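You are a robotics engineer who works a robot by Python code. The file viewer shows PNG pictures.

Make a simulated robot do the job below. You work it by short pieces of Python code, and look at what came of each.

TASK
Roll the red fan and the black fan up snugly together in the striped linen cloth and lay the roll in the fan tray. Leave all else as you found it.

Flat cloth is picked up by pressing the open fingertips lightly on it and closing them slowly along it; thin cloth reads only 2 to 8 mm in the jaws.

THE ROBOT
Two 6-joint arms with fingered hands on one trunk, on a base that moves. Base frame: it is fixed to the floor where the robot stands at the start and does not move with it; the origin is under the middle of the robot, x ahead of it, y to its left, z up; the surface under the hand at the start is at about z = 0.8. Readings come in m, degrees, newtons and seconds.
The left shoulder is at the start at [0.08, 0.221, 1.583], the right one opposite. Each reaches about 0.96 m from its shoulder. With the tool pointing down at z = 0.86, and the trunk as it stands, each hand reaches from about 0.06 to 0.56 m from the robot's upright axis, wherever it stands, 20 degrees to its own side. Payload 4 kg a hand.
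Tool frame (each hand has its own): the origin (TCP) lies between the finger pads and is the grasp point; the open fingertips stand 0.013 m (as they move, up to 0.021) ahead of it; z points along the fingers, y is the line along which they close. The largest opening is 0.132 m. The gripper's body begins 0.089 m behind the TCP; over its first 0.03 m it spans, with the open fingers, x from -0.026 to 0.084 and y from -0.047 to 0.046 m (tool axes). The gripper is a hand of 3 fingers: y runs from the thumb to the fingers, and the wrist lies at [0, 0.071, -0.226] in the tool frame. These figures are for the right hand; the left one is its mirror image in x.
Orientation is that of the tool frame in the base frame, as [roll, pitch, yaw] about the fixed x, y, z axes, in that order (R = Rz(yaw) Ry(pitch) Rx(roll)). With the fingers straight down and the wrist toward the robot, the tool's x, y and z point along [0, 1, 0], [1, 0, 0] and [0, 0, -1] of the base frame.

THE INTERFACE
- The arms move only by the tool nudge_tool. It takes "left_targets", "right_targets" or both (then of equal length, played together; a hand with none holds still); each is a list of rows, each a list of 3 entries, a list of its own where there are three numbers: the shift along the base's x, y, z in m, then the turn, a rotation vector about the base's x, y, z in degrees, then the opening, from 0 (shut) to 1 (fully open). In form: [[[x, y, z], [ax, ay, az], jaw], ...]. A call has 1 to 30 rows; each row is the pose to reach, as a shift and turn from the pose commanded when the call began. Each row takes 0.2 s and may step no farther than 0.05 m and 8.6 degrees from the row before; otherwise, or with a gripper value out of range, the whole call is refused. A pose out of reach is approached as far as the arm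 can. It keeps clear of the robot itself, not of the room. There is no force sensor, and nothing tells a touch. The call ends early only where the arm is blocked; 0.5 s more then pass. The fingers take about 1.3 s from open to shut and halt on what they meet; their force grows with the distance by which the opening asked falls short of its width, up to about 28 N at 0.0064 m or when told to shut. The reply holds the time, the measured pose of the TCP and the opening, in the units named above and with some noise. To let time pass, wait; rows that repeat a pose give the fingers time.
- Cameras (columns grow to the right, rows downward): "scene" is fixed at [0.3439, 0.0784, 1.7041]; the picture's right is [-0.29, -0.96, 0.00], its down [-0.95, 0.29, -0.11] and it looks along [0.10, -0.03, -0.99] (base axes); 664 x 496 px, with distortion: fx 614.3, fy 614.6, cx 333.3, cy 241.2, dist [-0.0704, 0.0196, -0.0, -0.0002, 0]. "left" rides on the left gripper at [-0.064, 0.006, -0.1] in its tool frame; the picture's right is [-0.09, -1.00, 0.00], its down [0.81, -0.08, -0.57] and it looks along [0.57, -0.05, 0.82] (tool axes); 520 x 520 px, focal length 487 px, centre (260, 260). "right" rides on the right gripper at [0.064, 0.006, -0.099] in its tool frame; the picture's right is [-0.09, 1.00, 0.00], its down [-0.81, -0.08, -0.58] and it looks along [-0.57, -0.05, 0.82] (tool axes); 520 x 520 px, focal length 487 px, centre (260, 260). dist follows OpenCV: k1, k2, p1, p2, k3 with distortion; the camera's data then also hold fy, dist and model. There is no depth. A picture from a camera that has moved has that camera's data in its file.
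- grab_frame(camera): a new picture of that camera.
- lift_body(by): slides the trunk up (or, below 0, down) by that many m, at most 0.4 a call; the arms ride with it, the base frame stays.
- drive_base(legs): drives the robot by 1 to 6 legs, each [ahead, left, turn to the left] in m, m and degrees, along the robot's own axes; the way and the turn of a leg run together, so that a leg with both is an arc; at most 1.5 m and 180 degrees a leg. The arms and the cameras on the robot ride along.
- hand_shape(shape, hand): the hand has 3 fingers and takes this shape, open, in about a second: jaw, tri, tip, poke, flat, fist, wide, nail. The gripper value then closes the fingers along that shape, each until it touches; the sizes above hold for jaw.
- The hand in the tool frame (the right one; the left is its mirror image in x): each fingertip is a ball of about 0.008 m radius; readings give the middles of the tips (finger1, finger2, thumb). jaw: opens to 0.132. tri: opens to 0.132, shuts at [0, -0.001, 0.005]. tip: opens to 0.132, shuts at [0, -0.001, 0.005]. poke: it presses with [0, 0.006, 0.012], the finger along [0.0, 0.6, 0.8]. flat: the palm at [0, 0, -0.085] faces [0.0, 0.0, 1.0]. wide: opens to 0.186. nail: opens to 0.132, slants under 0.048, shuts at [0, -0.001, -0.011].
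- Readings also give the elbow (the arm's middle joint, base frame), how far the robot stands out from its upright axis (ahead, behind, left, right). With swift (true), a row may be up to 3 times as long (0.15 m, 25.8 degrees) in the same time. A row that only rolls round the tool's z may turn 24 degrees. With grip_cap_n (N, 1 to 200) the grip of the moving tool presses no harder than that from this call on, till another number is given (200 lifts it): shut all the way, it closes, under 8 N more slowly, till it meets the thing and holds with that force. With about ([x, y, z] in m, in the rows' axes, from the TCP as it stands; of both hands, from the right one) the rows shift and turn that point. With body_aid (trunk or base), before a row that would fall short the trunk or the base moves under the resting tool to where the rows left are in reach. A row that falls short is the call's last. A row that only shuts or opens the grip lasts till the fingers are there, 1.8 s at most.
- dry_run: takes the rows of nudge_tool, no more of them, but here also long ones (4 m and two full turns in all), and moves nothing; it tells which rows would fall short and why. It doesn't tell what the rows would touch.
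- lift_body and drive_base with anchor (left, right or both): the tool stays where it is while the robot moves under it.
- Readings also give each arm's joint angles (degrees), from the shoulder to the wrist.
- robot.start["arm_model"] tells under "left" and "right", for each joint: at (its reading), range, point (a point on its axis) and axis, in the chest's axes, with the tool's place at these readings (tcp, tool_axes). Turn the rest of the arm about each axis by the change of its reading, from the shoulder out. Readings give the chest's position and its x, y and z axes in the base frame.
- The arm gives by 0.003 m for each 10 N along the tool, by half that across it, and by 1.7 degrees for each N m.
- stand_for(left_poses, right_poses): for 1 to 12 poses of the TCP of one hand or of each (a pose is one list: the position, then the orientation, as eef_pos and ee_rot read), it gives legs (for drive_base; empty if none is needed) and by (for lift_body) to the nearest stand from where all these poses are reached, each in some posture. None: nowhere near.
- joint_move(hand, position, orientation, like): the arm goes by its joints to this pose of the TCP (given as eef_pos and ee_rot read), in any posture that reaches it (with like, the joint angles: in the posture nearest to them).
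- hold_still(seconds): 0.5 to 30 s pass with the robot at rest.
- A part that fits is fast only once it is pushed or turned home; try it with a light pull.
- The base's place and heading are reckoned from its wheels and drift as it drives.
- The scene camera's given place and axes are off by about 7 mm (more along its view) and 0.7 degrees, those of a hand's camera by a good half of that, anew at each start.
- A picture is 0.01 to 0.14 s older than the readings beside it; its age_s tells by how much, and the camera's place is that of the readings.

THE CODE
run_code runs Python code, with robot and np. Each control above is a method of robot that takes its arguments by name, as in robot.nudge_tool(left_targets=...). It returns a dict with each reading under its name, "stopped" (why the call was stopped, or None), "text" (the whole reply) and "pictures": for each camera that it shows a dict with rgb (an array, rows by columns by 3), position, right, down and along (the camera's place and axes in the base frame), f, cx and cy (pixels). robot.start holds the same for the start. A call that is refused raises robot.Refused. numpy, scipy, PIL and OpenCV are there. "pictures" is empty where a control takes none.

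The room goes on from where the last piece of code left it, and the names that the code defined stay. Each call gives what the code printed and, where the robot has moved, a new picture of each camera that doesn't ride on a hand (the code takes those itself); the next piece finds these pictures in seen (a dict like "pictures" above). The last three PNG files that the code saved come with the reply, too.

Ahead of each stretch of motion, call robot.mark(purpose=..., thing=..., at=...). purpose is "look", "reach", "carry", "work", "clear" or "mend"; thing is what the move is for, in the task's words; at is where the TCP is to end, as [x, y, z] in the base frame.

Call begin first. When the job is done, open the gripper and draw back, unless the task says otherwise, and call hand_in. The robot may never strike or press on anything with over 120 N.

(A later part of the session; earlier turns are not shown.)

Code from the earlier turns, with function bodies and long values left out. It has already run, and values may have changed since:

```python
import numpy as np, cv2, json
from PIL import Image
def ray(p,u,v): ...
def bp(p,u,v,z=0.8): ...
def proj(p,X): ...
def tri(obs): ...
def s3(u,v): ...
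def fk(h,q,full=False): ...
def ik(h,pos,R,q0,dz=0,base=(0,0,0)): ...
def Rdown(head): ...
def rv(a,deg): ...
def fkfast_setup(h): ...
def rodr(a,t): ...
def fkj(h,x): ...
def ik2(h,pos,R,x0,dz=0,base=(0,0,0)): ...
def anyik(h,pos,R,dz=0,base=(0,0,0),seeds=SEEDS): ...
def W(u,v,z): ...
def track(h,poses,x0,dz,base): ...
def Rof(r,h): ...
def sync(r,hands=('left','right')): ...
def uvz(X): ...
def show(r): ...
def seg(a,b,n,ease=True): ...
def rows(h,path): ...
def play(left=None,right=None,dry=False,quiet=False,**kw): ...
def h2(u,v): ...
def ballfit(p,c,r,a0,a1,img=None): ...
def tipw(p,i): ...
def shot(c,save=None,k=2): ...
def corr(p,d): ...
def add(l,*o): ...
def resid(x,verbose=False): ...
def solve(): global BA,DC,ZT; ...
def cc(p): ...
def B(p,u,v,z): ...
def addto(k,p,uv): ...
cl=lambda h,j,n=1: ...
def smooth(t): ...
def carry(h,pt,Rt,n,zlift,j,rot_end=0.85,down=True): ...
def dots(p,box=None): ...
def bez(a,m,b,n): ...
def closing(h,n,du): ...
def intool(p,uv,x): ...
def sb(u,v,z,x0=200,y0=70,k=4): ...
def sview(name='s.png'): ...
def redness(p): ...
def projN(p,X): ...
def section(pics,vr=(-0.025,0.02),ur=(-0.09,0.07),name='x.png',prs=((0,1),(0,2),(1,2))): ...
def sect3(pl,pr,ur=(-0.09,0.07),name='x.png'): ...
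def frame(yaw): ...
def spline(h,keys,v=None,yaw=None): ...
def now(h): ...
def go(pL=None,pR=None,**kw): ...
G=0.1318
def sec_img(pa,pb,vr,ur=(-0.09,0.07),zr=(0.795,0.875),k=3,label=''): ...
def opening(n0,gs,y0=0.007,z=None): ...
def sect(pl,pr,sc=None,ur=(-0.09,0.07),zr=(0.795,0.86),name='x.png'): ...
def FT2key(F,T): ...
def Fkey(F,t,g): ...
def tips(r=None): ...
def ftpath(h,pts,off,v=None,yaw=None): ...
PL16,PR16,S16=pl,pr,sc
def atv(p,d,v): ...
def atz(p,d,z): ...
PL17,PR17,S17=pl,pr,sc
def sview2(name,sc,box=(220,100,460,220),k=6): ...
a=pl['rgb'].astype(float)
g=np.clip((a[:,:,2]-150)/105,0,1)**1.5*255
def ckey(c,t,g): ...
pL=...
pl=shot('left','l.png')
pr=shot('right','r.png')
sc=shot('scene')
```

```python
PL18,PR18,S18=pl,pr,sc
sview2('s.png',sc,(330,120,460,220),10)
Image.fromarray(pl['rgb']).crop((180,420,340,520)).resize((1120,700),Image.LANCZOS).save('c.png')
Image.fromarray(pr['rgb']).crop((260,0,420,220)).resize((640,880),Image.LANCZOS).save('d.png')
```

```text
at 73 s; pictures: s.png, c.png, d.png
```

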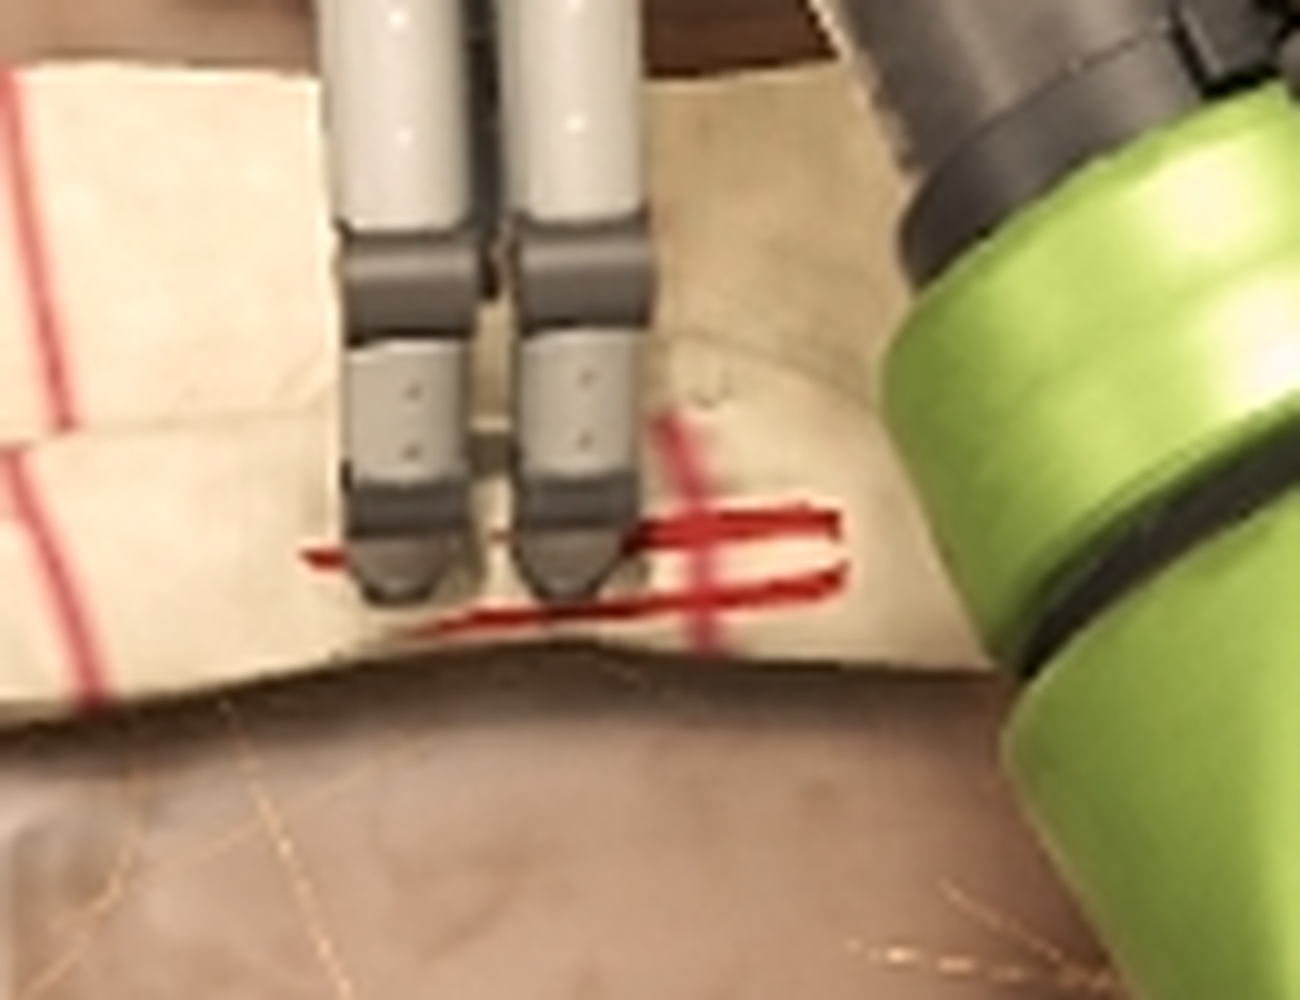

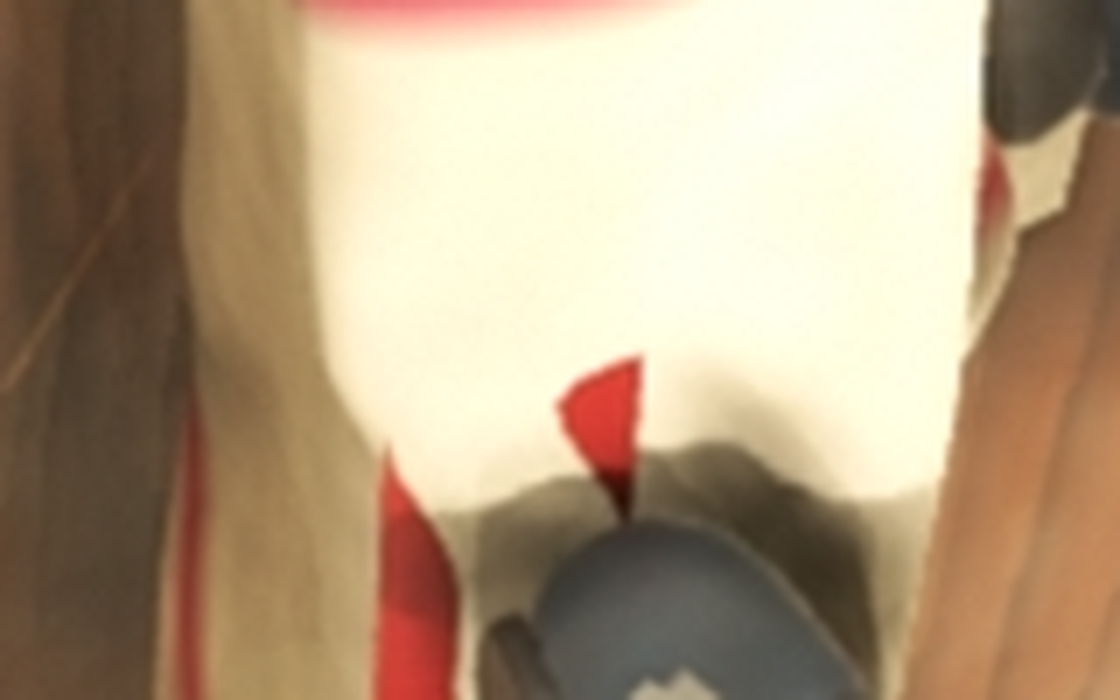

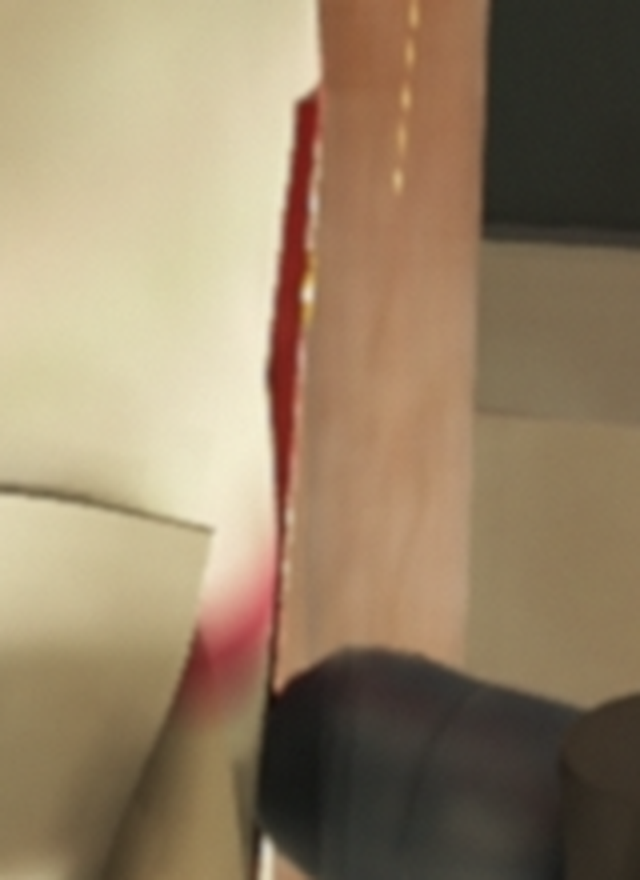

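```python
robot.mark(purpose='clear',thing='fans in the cloth',at=[float(x) for x in W(0.025,-0.062,0.852)])
pR=ftpath('right',[(2,(-23,866),(8,817)),(5,(-14,872),(34,817)),(8,(-8,874),(58,824))],0.0)
r=go(None,pR); tips()
pl=shot('left','l.png');pr=shot('right','r.png'); sc=shot('scene')
Image.fromarray(np.vstack([sec_img(pr,sc,(-0.025,0.025),(-0.06,0.10)),sec_img(pl,sc,(-0.025,0.025),(-0.06,0.10))])).save('x.png')
```

```text
t 75.3 stopped None chest [0.0424, 0.1113, 1.4047]
  left uvz [-0.0158  0.0647  0.8377] err mm [0.3 0.7 1.1] rot [-0.3  0.  -0.2] gap 0.023 q [-33.2, -17.2, 0.0, 109.0, -47.8, -38.0, -126.2]
  right uvz [ 0.0275 -0.0607  0.8516] err mm [ 0.   1.3 -1.3] rot [-0.  -0.2 -0.1] gap 0.066 q [-16.7, 25.3, 0.0, 70.0, -0.8, -93.1, -160.0]
left tips [[-31.2, 77.1, 824.3], [-31.3, 54.0, 824.7], [3.2, 63.2, 843.4]]
right tips [[-7.7, -70.9, 873.0], [-6.7, -46.4, 872.8], [58.3, -62.7, 822.4]]
at 77 s; pictures: scene, l.png, r.png, x.png
```

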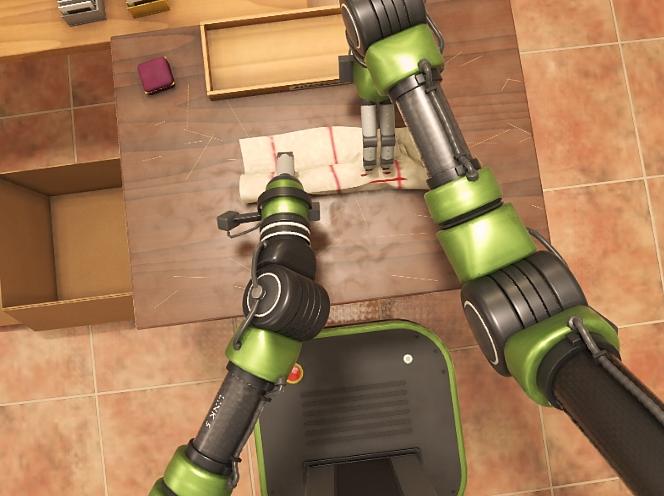

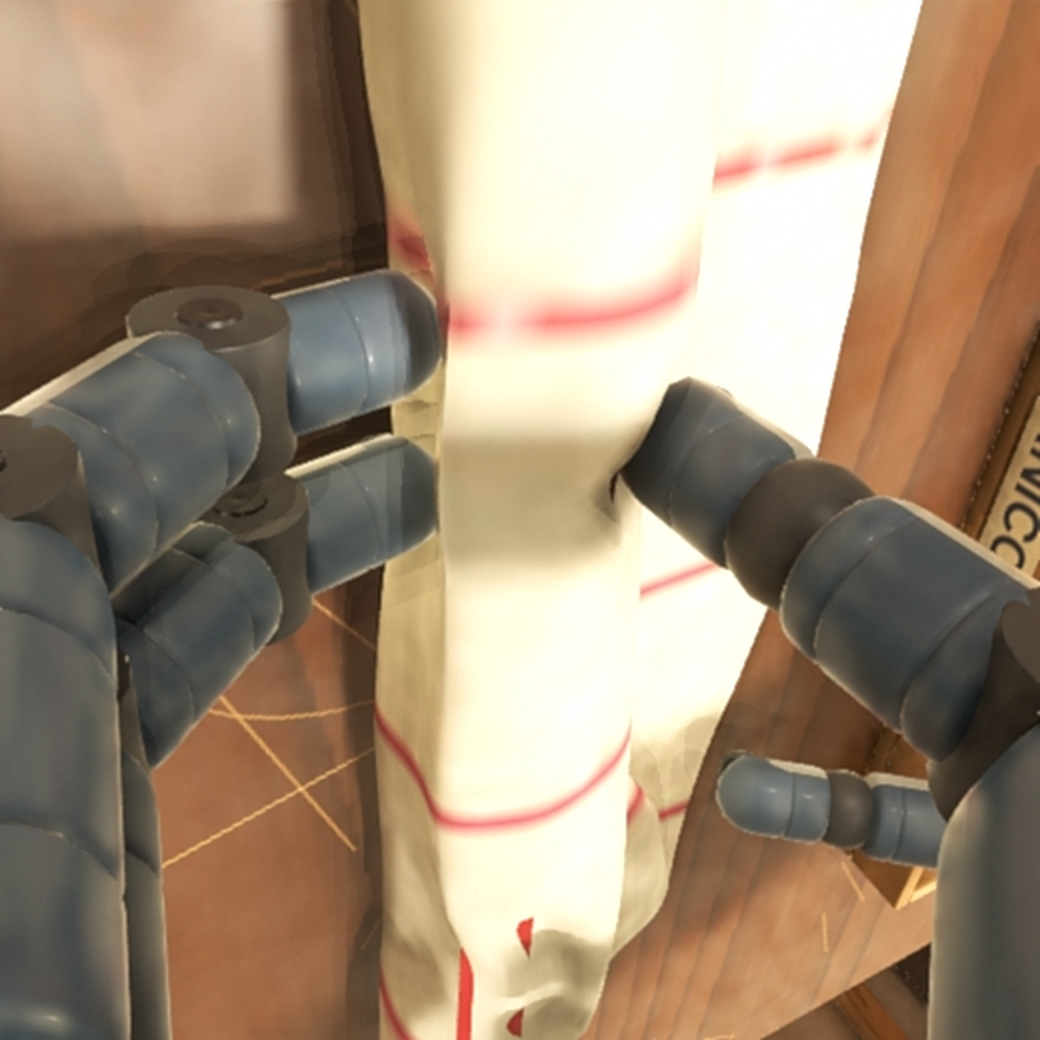

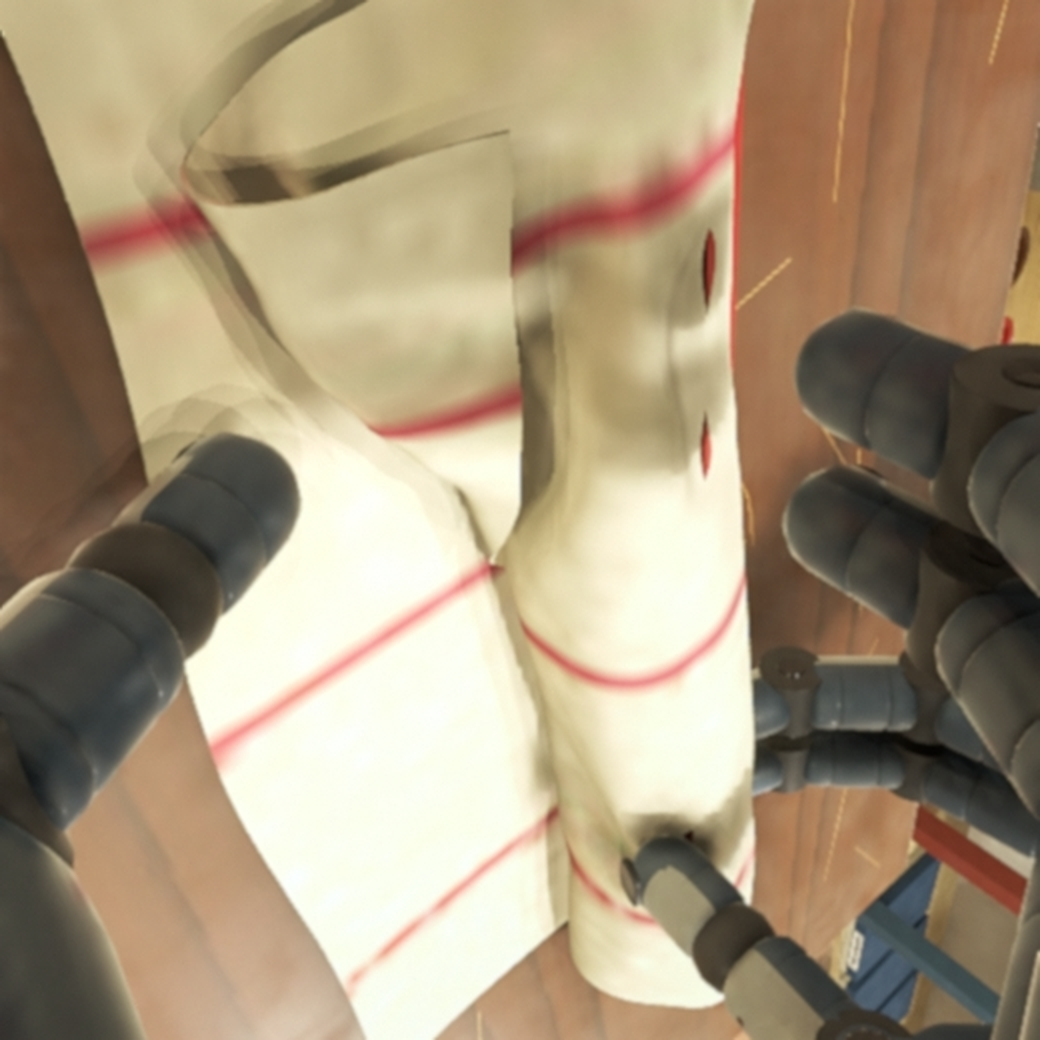

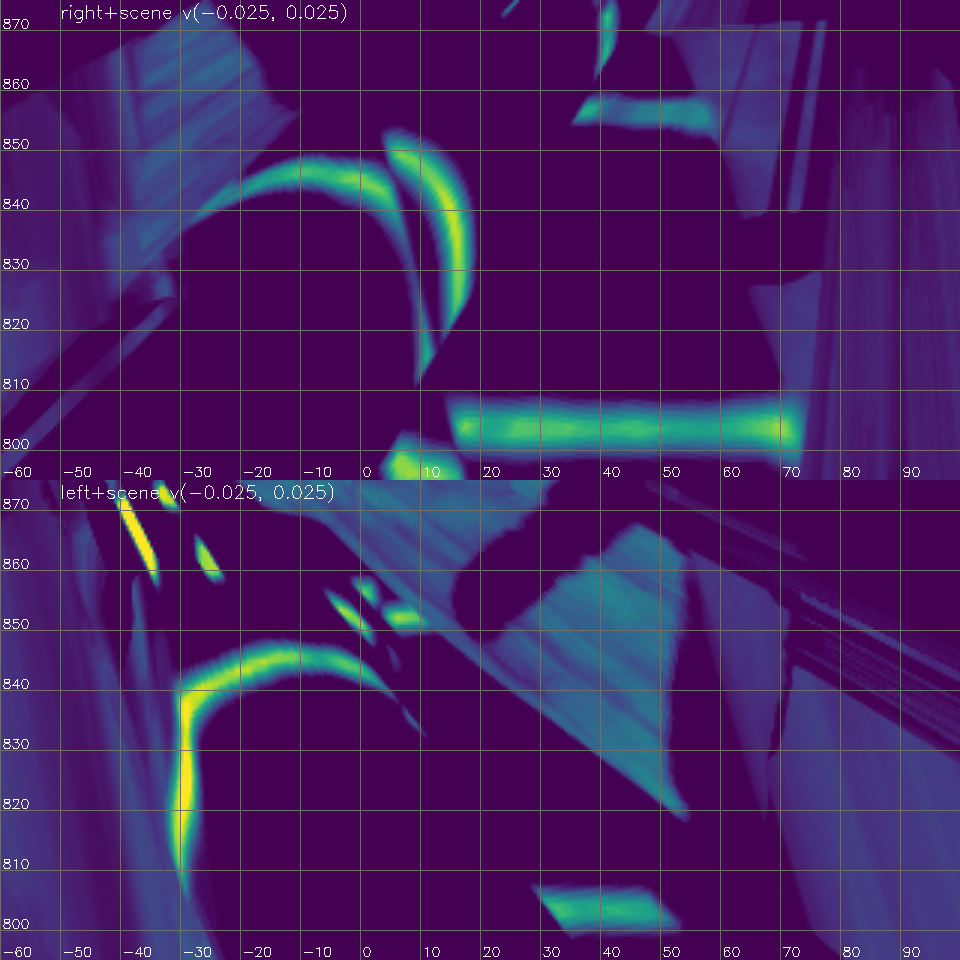

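```python
PL19,PR19,S19=pl,pr,sc
nl=now('left'); g=17
pL=spline('left',[nl,(4,*ckey((-5,836),-3,g)),(8,*ckey((8,835.5),23,g)),(12,*ckey((18,829.5),45,g))])
pR=spline('right',[now('right'),(4,0.020,0.862,25,0.52),(12,0.006,0.862,-5,0.52)])
robot.mark(purpose='work',thing='fans in the cloth',at=[float(x) for x in pL[-1][0]])
r=go(pL,pR); tips()
pl=shot('left','l.png');pr=shot('right','r.png'); sc=shot('scene')
Image.fromarray(np.vstack([sec_img(pr,sc,(-0.025,0.025),(-0.06,0.10)),sec_img(pl,pr,(-0.025,0.025),(-0.06,0.10))])).save('x.png')
```

```text
t 79.7 stopped None chest [0.0425, 0.1108, 1.4033]
  left uvz [0.0212 0.0628 0.8328] err mm [-0.  -1.2  0. ] rot [ 0.   0.1 -0. ] gap 0.0227 q [-16.9, 29.9, 0.0, 57.5, 1.3, -92.2, -166.2]
  right uvz [ 0.006  -0.0617  0.8633] err mm [0.  0.3 1.3] rot [ 0.   0.2 -0. ] gap 0.0676 q [-27.1, -2.3, 0.0, 107.7, -22.9, -66.4, -147.9]
left tips [[5.0, 75.7, 842.7], [3.6, 52.3, 842.9], [32.4, 62.7, 817.3]]
right tips [[-35.8, -71.1, 854.8], [-34.8, -47.2, 854.7], [49.4, -64.0, 862.7]]
at 81 s; pictures: scene, l.png, r.png, x.png
```

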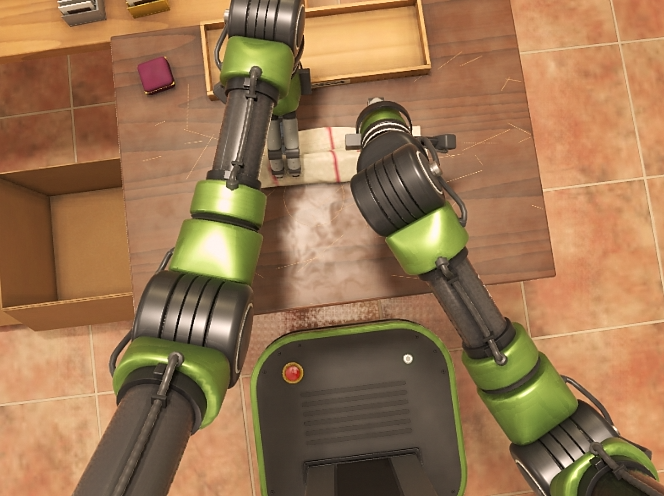

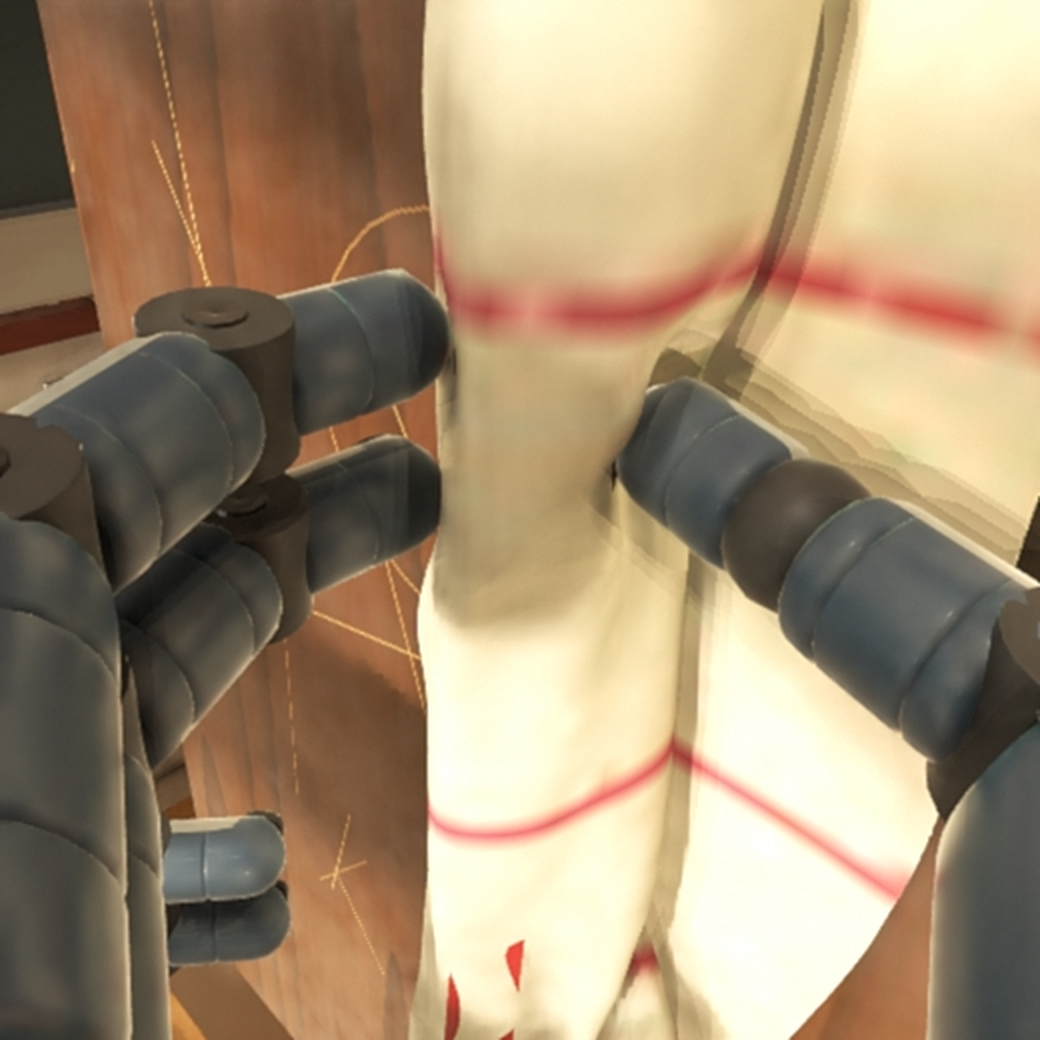

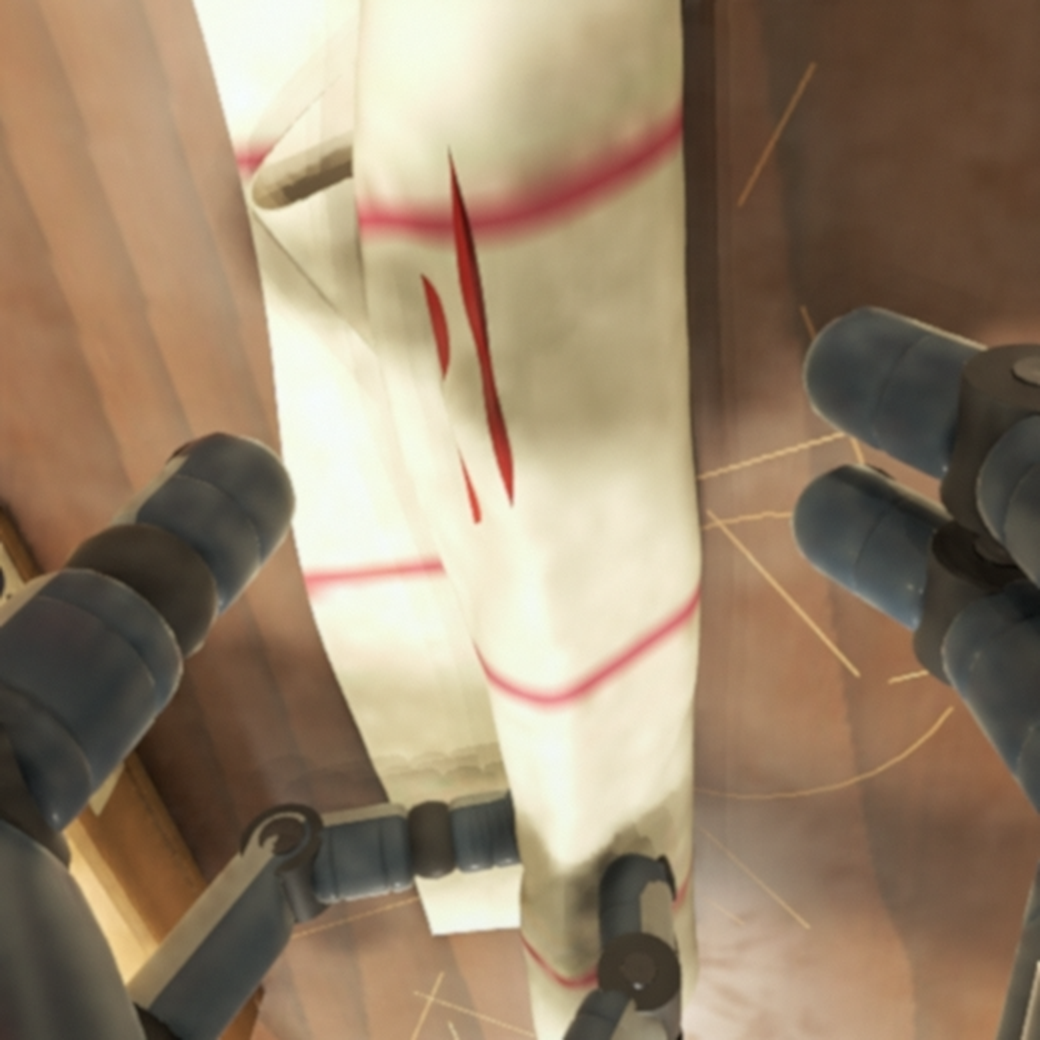

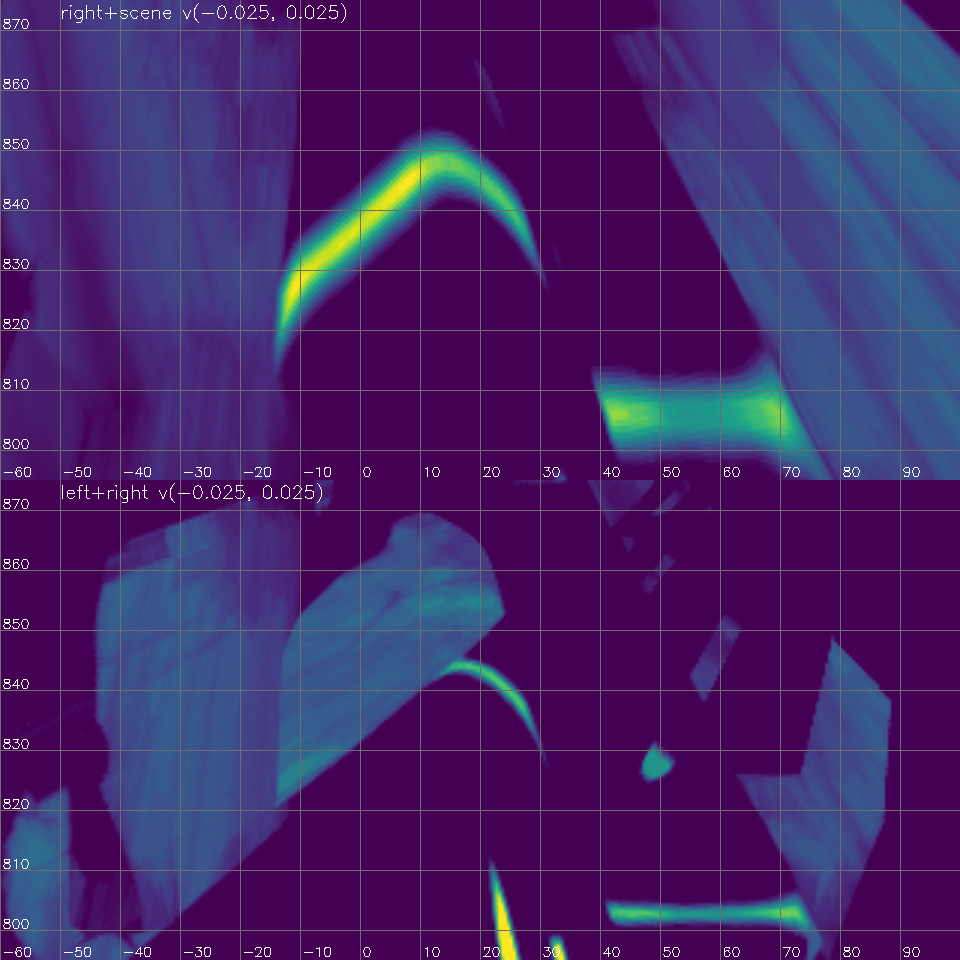

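```python
PL20,PR20,S20=pl,pr,sc
robot.mark(purpose='work',thing='fans in the cloth',at=[float(x) for x in W(0.010,0.064,0.862)])
pL=ftpath('left',[(2,(4,844),(41,815)),(4,(1,847),(54,816)),(8,(-16,854),(58,834)),(12,(-31,853),(52,861))],0.0)
r=go(pL,None); tips()
pl=shot('left','l.png');pr=shot('right','r.png'); sc=shot('scene')
sect(pl,pr,ur=(-0.06,0.10))
```

```text
t 84.0 stopped None chest [0.0417, 0.1116, 1.4036]
  left uvz [0.009  0.0618 0.8598] err mm [-0.6 -2.2 -1.7] rot [-0.1 -0.   0.1] gap 0.0661 q [-25.0, -2.6, 0.0, 107.8, -17.1, -63.7, -156.1]
  right uvz [ 0.0061 -0.0615  0.863 ] err mm [0.1 0.5 1. ] rot [-0.1  0.2 -0. ] gap 0.0676 q [-27.1, -2.1, 0.0, 107.4, -22.9, -66.4, -148.0]
left tips [[-31.4, 76.3, 850.8], [-32.5, 52.0, 852.0], [50.3, 59.9, 859.3]]
right tips [[-35.7, -70.9, 854.5], [-34.7, -47.0, 854.4], [49.4, -63.8, 862.4]]
at 84 s; pictures: scene, l.png, r.png, x.png
```

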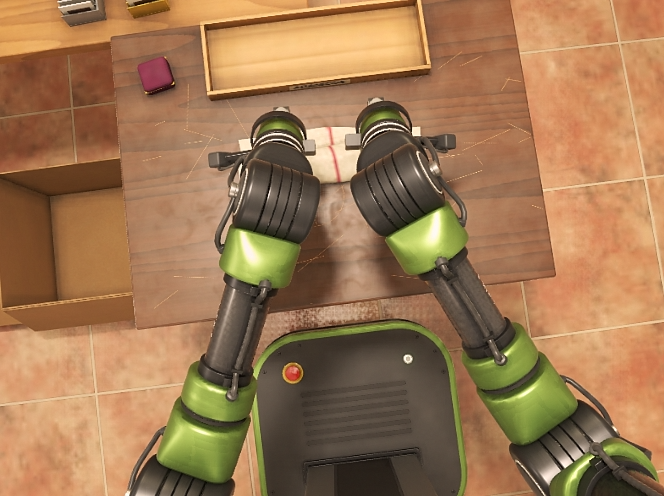

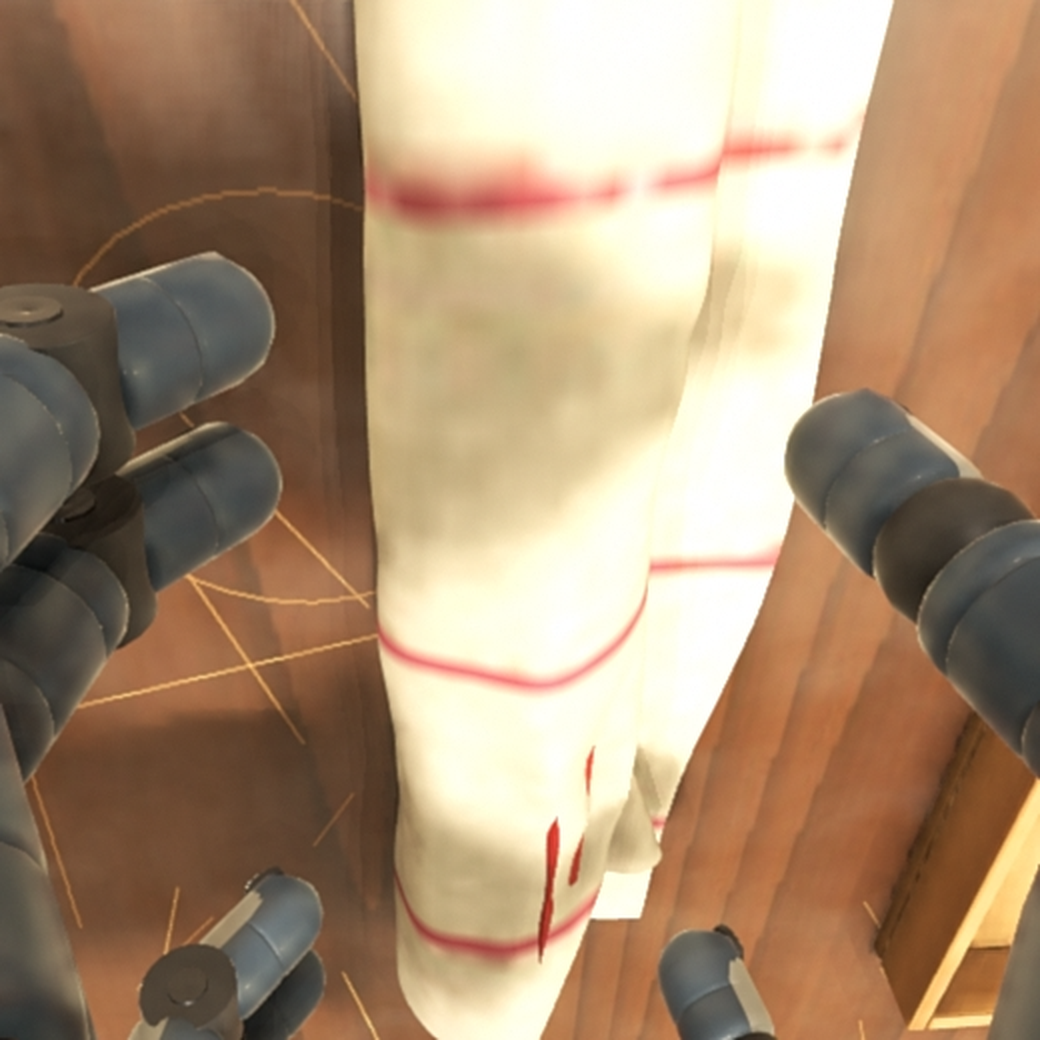

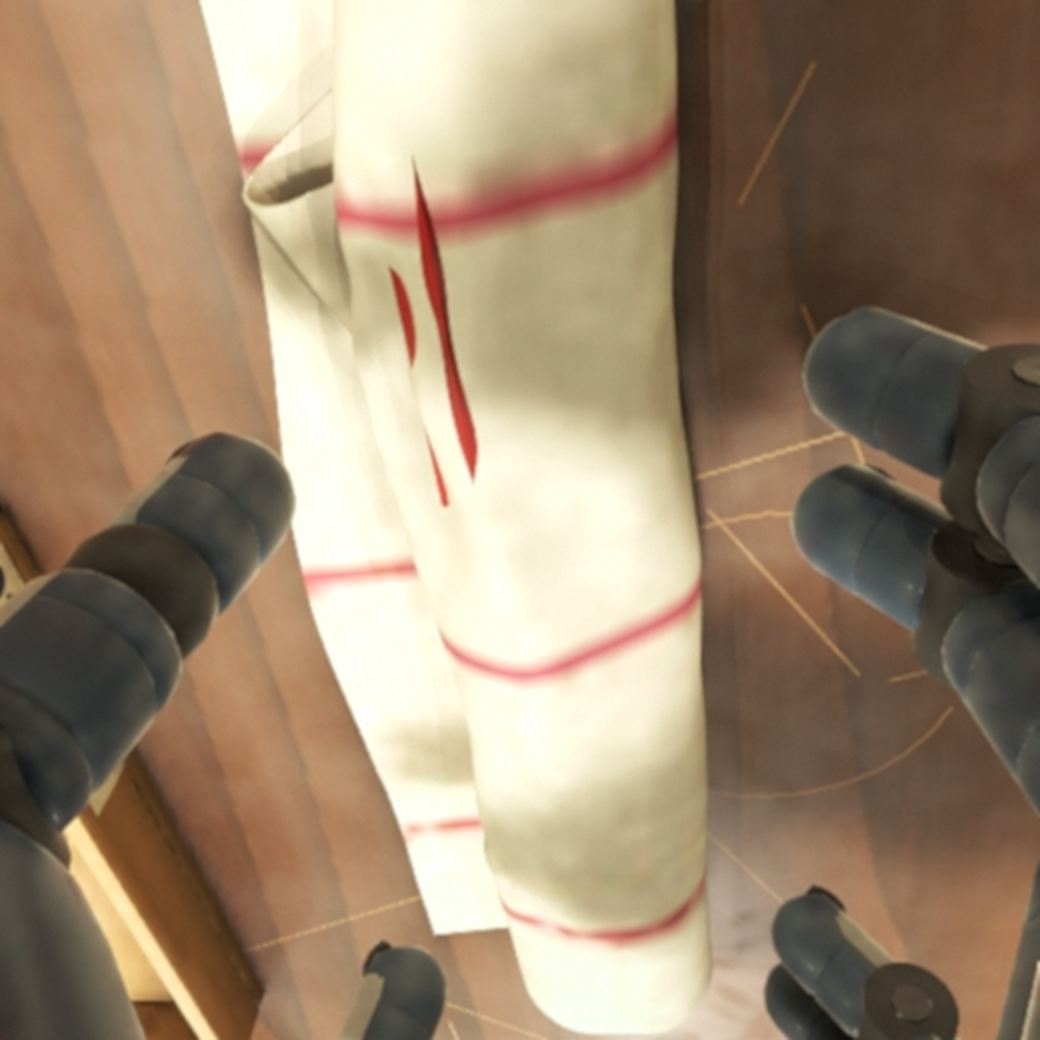

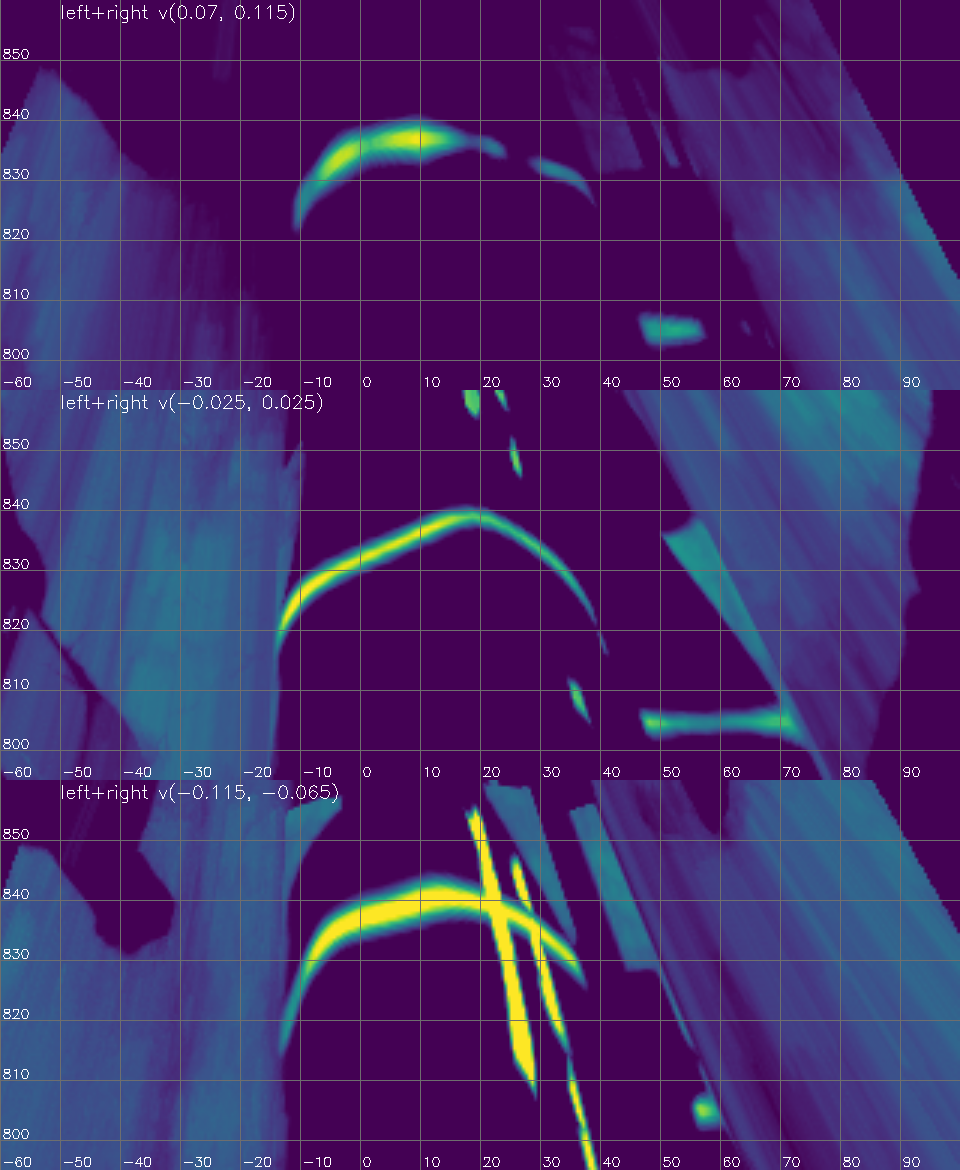

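```python
PL21,PR21,S21=pl,pr,sc
pL=ftpath('left',[(3,(-27,832),(54,842)),(6,(-25,815.5),(54,826)),(8,(-21,815.5),(47,825.5)),(11,(-19,815.5),(35,824.5)),(12,(-19,815.5),(35,824.5))],0.0,yaw=-1)
pR=ftpath('right',[(3,(-28,834),(53,842)),(6,(-26,818),(52,827)),(8,(-22,818),(45,826.5)),(11,(-20,818),(34,825.5)),(12,(-20,818),(34,825.5))],0.0,yaw=-1)
robot.mark(purpose='reach',thing='the roll',at=[float(x) for x in pR[-1][0]])
r=go(pL,pR,grip_cap_n=7); tips()
pl=shot('left','l.png');pr=shot('right','r.png'); sc=shot('scene')
Image.fromarray(np.vstack([sec_img(pl,pr,(-0.025,0.025),(-0.06,0.10)),sec_img(pl,sc,(-0.025,0.025),(-0.06,0.10))])).save('x.png')
```

```text
t 87.0 stopped None chest [0.0415, 0.1117, 1.4036]
  left uvz [0.0069 0.0628 0.8252] err mm [ 0.  -1.2  0.7] rot [-0.4  0.   0.2] gap 0.0348 q [-26.3, -5.2, 0.0, 103.6, -22.6, -55.2, -148.9]
  right uvz [ 0.006  -0.062   0.8243] err mm [ 0. -0. -2.] rot [0.1 0.  0. ] gap 0.0349 q [-27.0, -4.0, 0.0, 102.8, -23.8, -58.0, -146.6]
left tips [[-16.5, 75.5, 816.6], [-17.2, 51.4, 816.2], [30.3, 62.1, 825.2]]
right tips [[-18.0, -74.1, 816.5], [-16.9, -49.5, 816.7], [29.9, -62.4, 823.9]]
at 88 s; pictures: scene, l.png, r.png, x.png
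```

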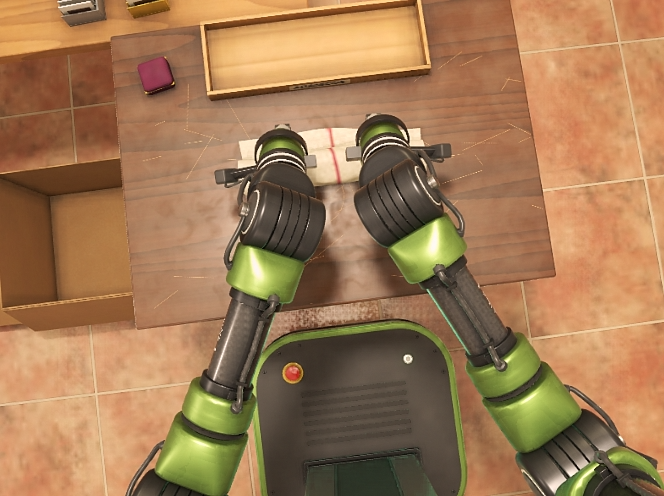

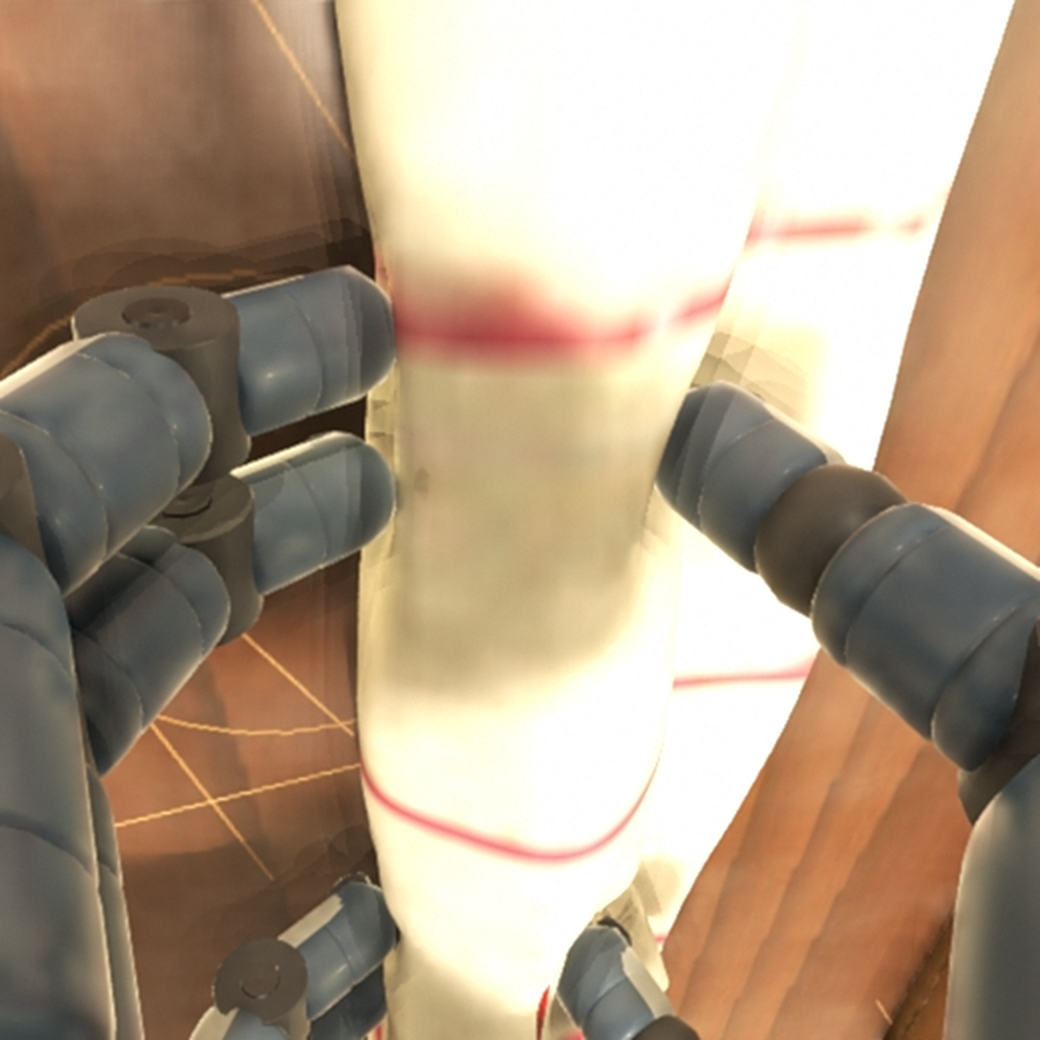

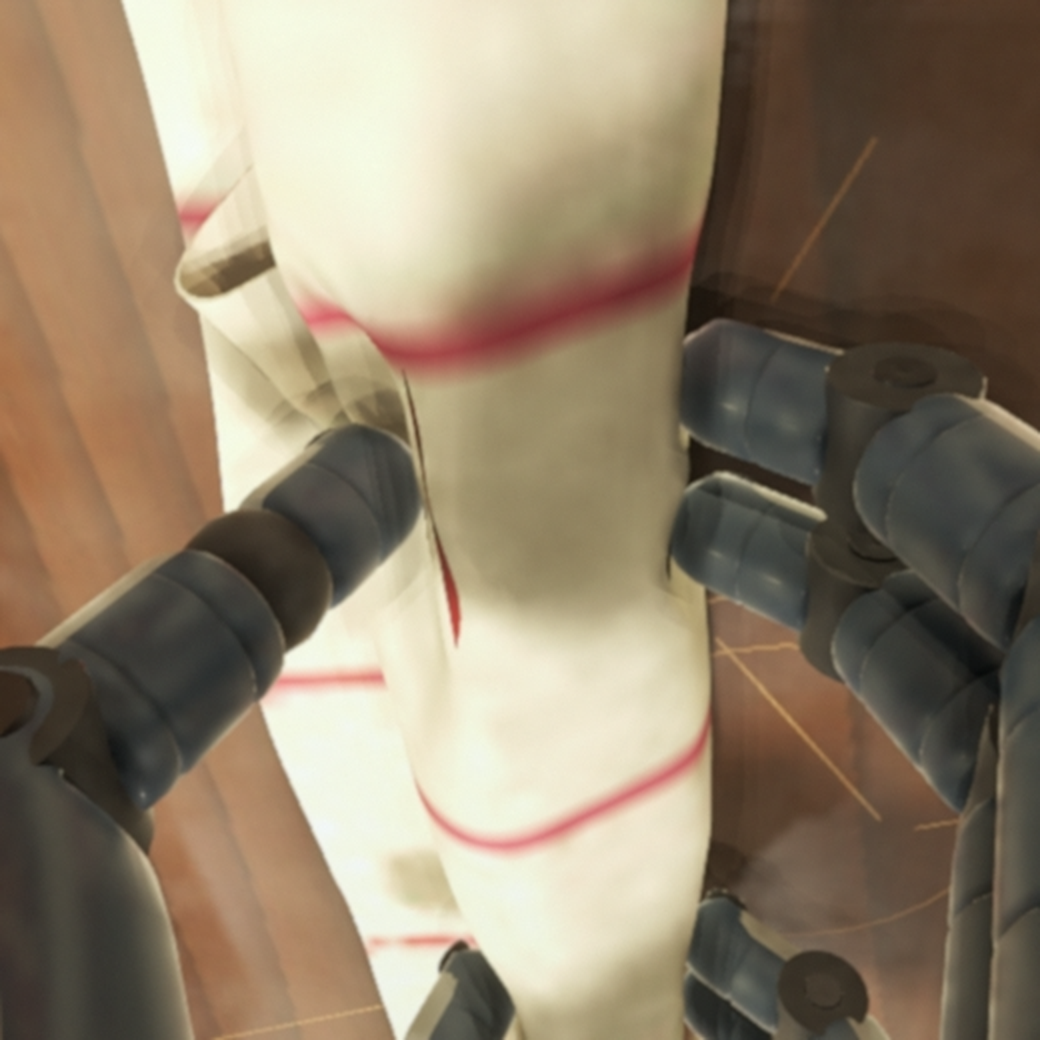

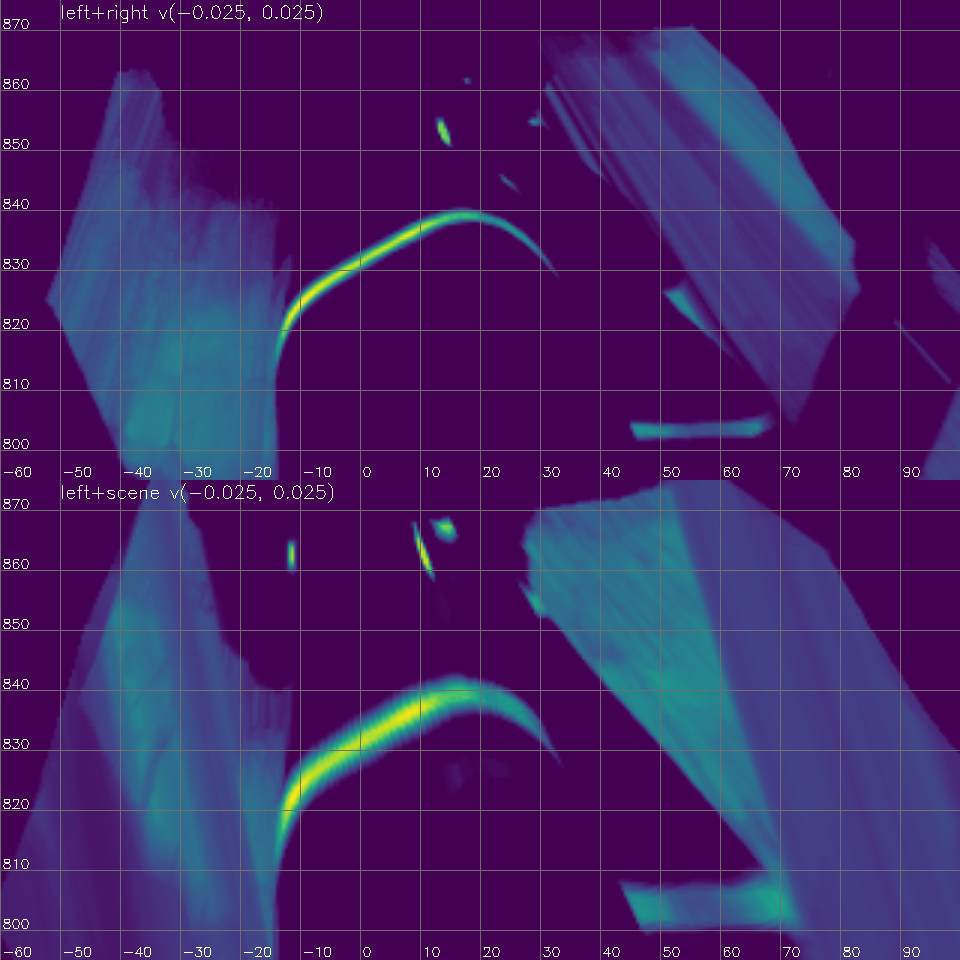

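```python
PL22,PR22,S22=pl,pr,sc
nl=now('left');nr=now('right')
pL=spline('left',[nl,(2,nl[1]-0.001,nl[2]-0.0005,nl[3],0.027/G),(4,nl[1]-0.001,nl[2]-0.0005,nl[3],0.027/G)])
pR=spline('right',[nr,(2,nr[1],nr[2]+0.001,nr[3],0.027/G),(4,nr[1],nr[2]+0.001,nr[3],0.027/G)])
r=go(pL,pR,grip_cap_n=7); tips()
pl=shot('left','l.png');pr=shot('right','r.png'); sc=shot('scene')
Image.fromarray(np.vstack([sec_img(pl,pr,(-0.025,0.025),(-0.06,0.10)),sec_img(pl,sc,(-0.025,0.025),(-0.06,0.10))])).save('x.png')
```

```text
t 88.8 stopped None chest [0.0413, 0.1117, 1.4037]
  left uvz [0.0065 0.0628 0.8263] err mm [ 0.6 -1.2  2.3] rot [-0.4  0.   0.2] gap 0.0328 q [-26.4, -5.4, 0.0, 103.9, -22.5, -55.3, -148.9]
  right uvz [ 0.0078 -0.0622  0.8259] err mm [ 1.9 -0.2 -1.4] rot [0.1 0.  0. ] gap 0.0322 q [-27.0, -4.0, 0.0, 103.0, -23.8, -58.2, -146.6]
left tips [[-16.6, 74.6, 817.9], [-16.5, 51.6, 818.6], [31.1, 61.5, 825.8]]
right tips [[-16.1, -74.3, 818.1], [-15.0, -49.7, 818.3], [31.8, -62.7, 824.9]]
at 90 s; pictures: scene, l.png, r.png, x.png
```

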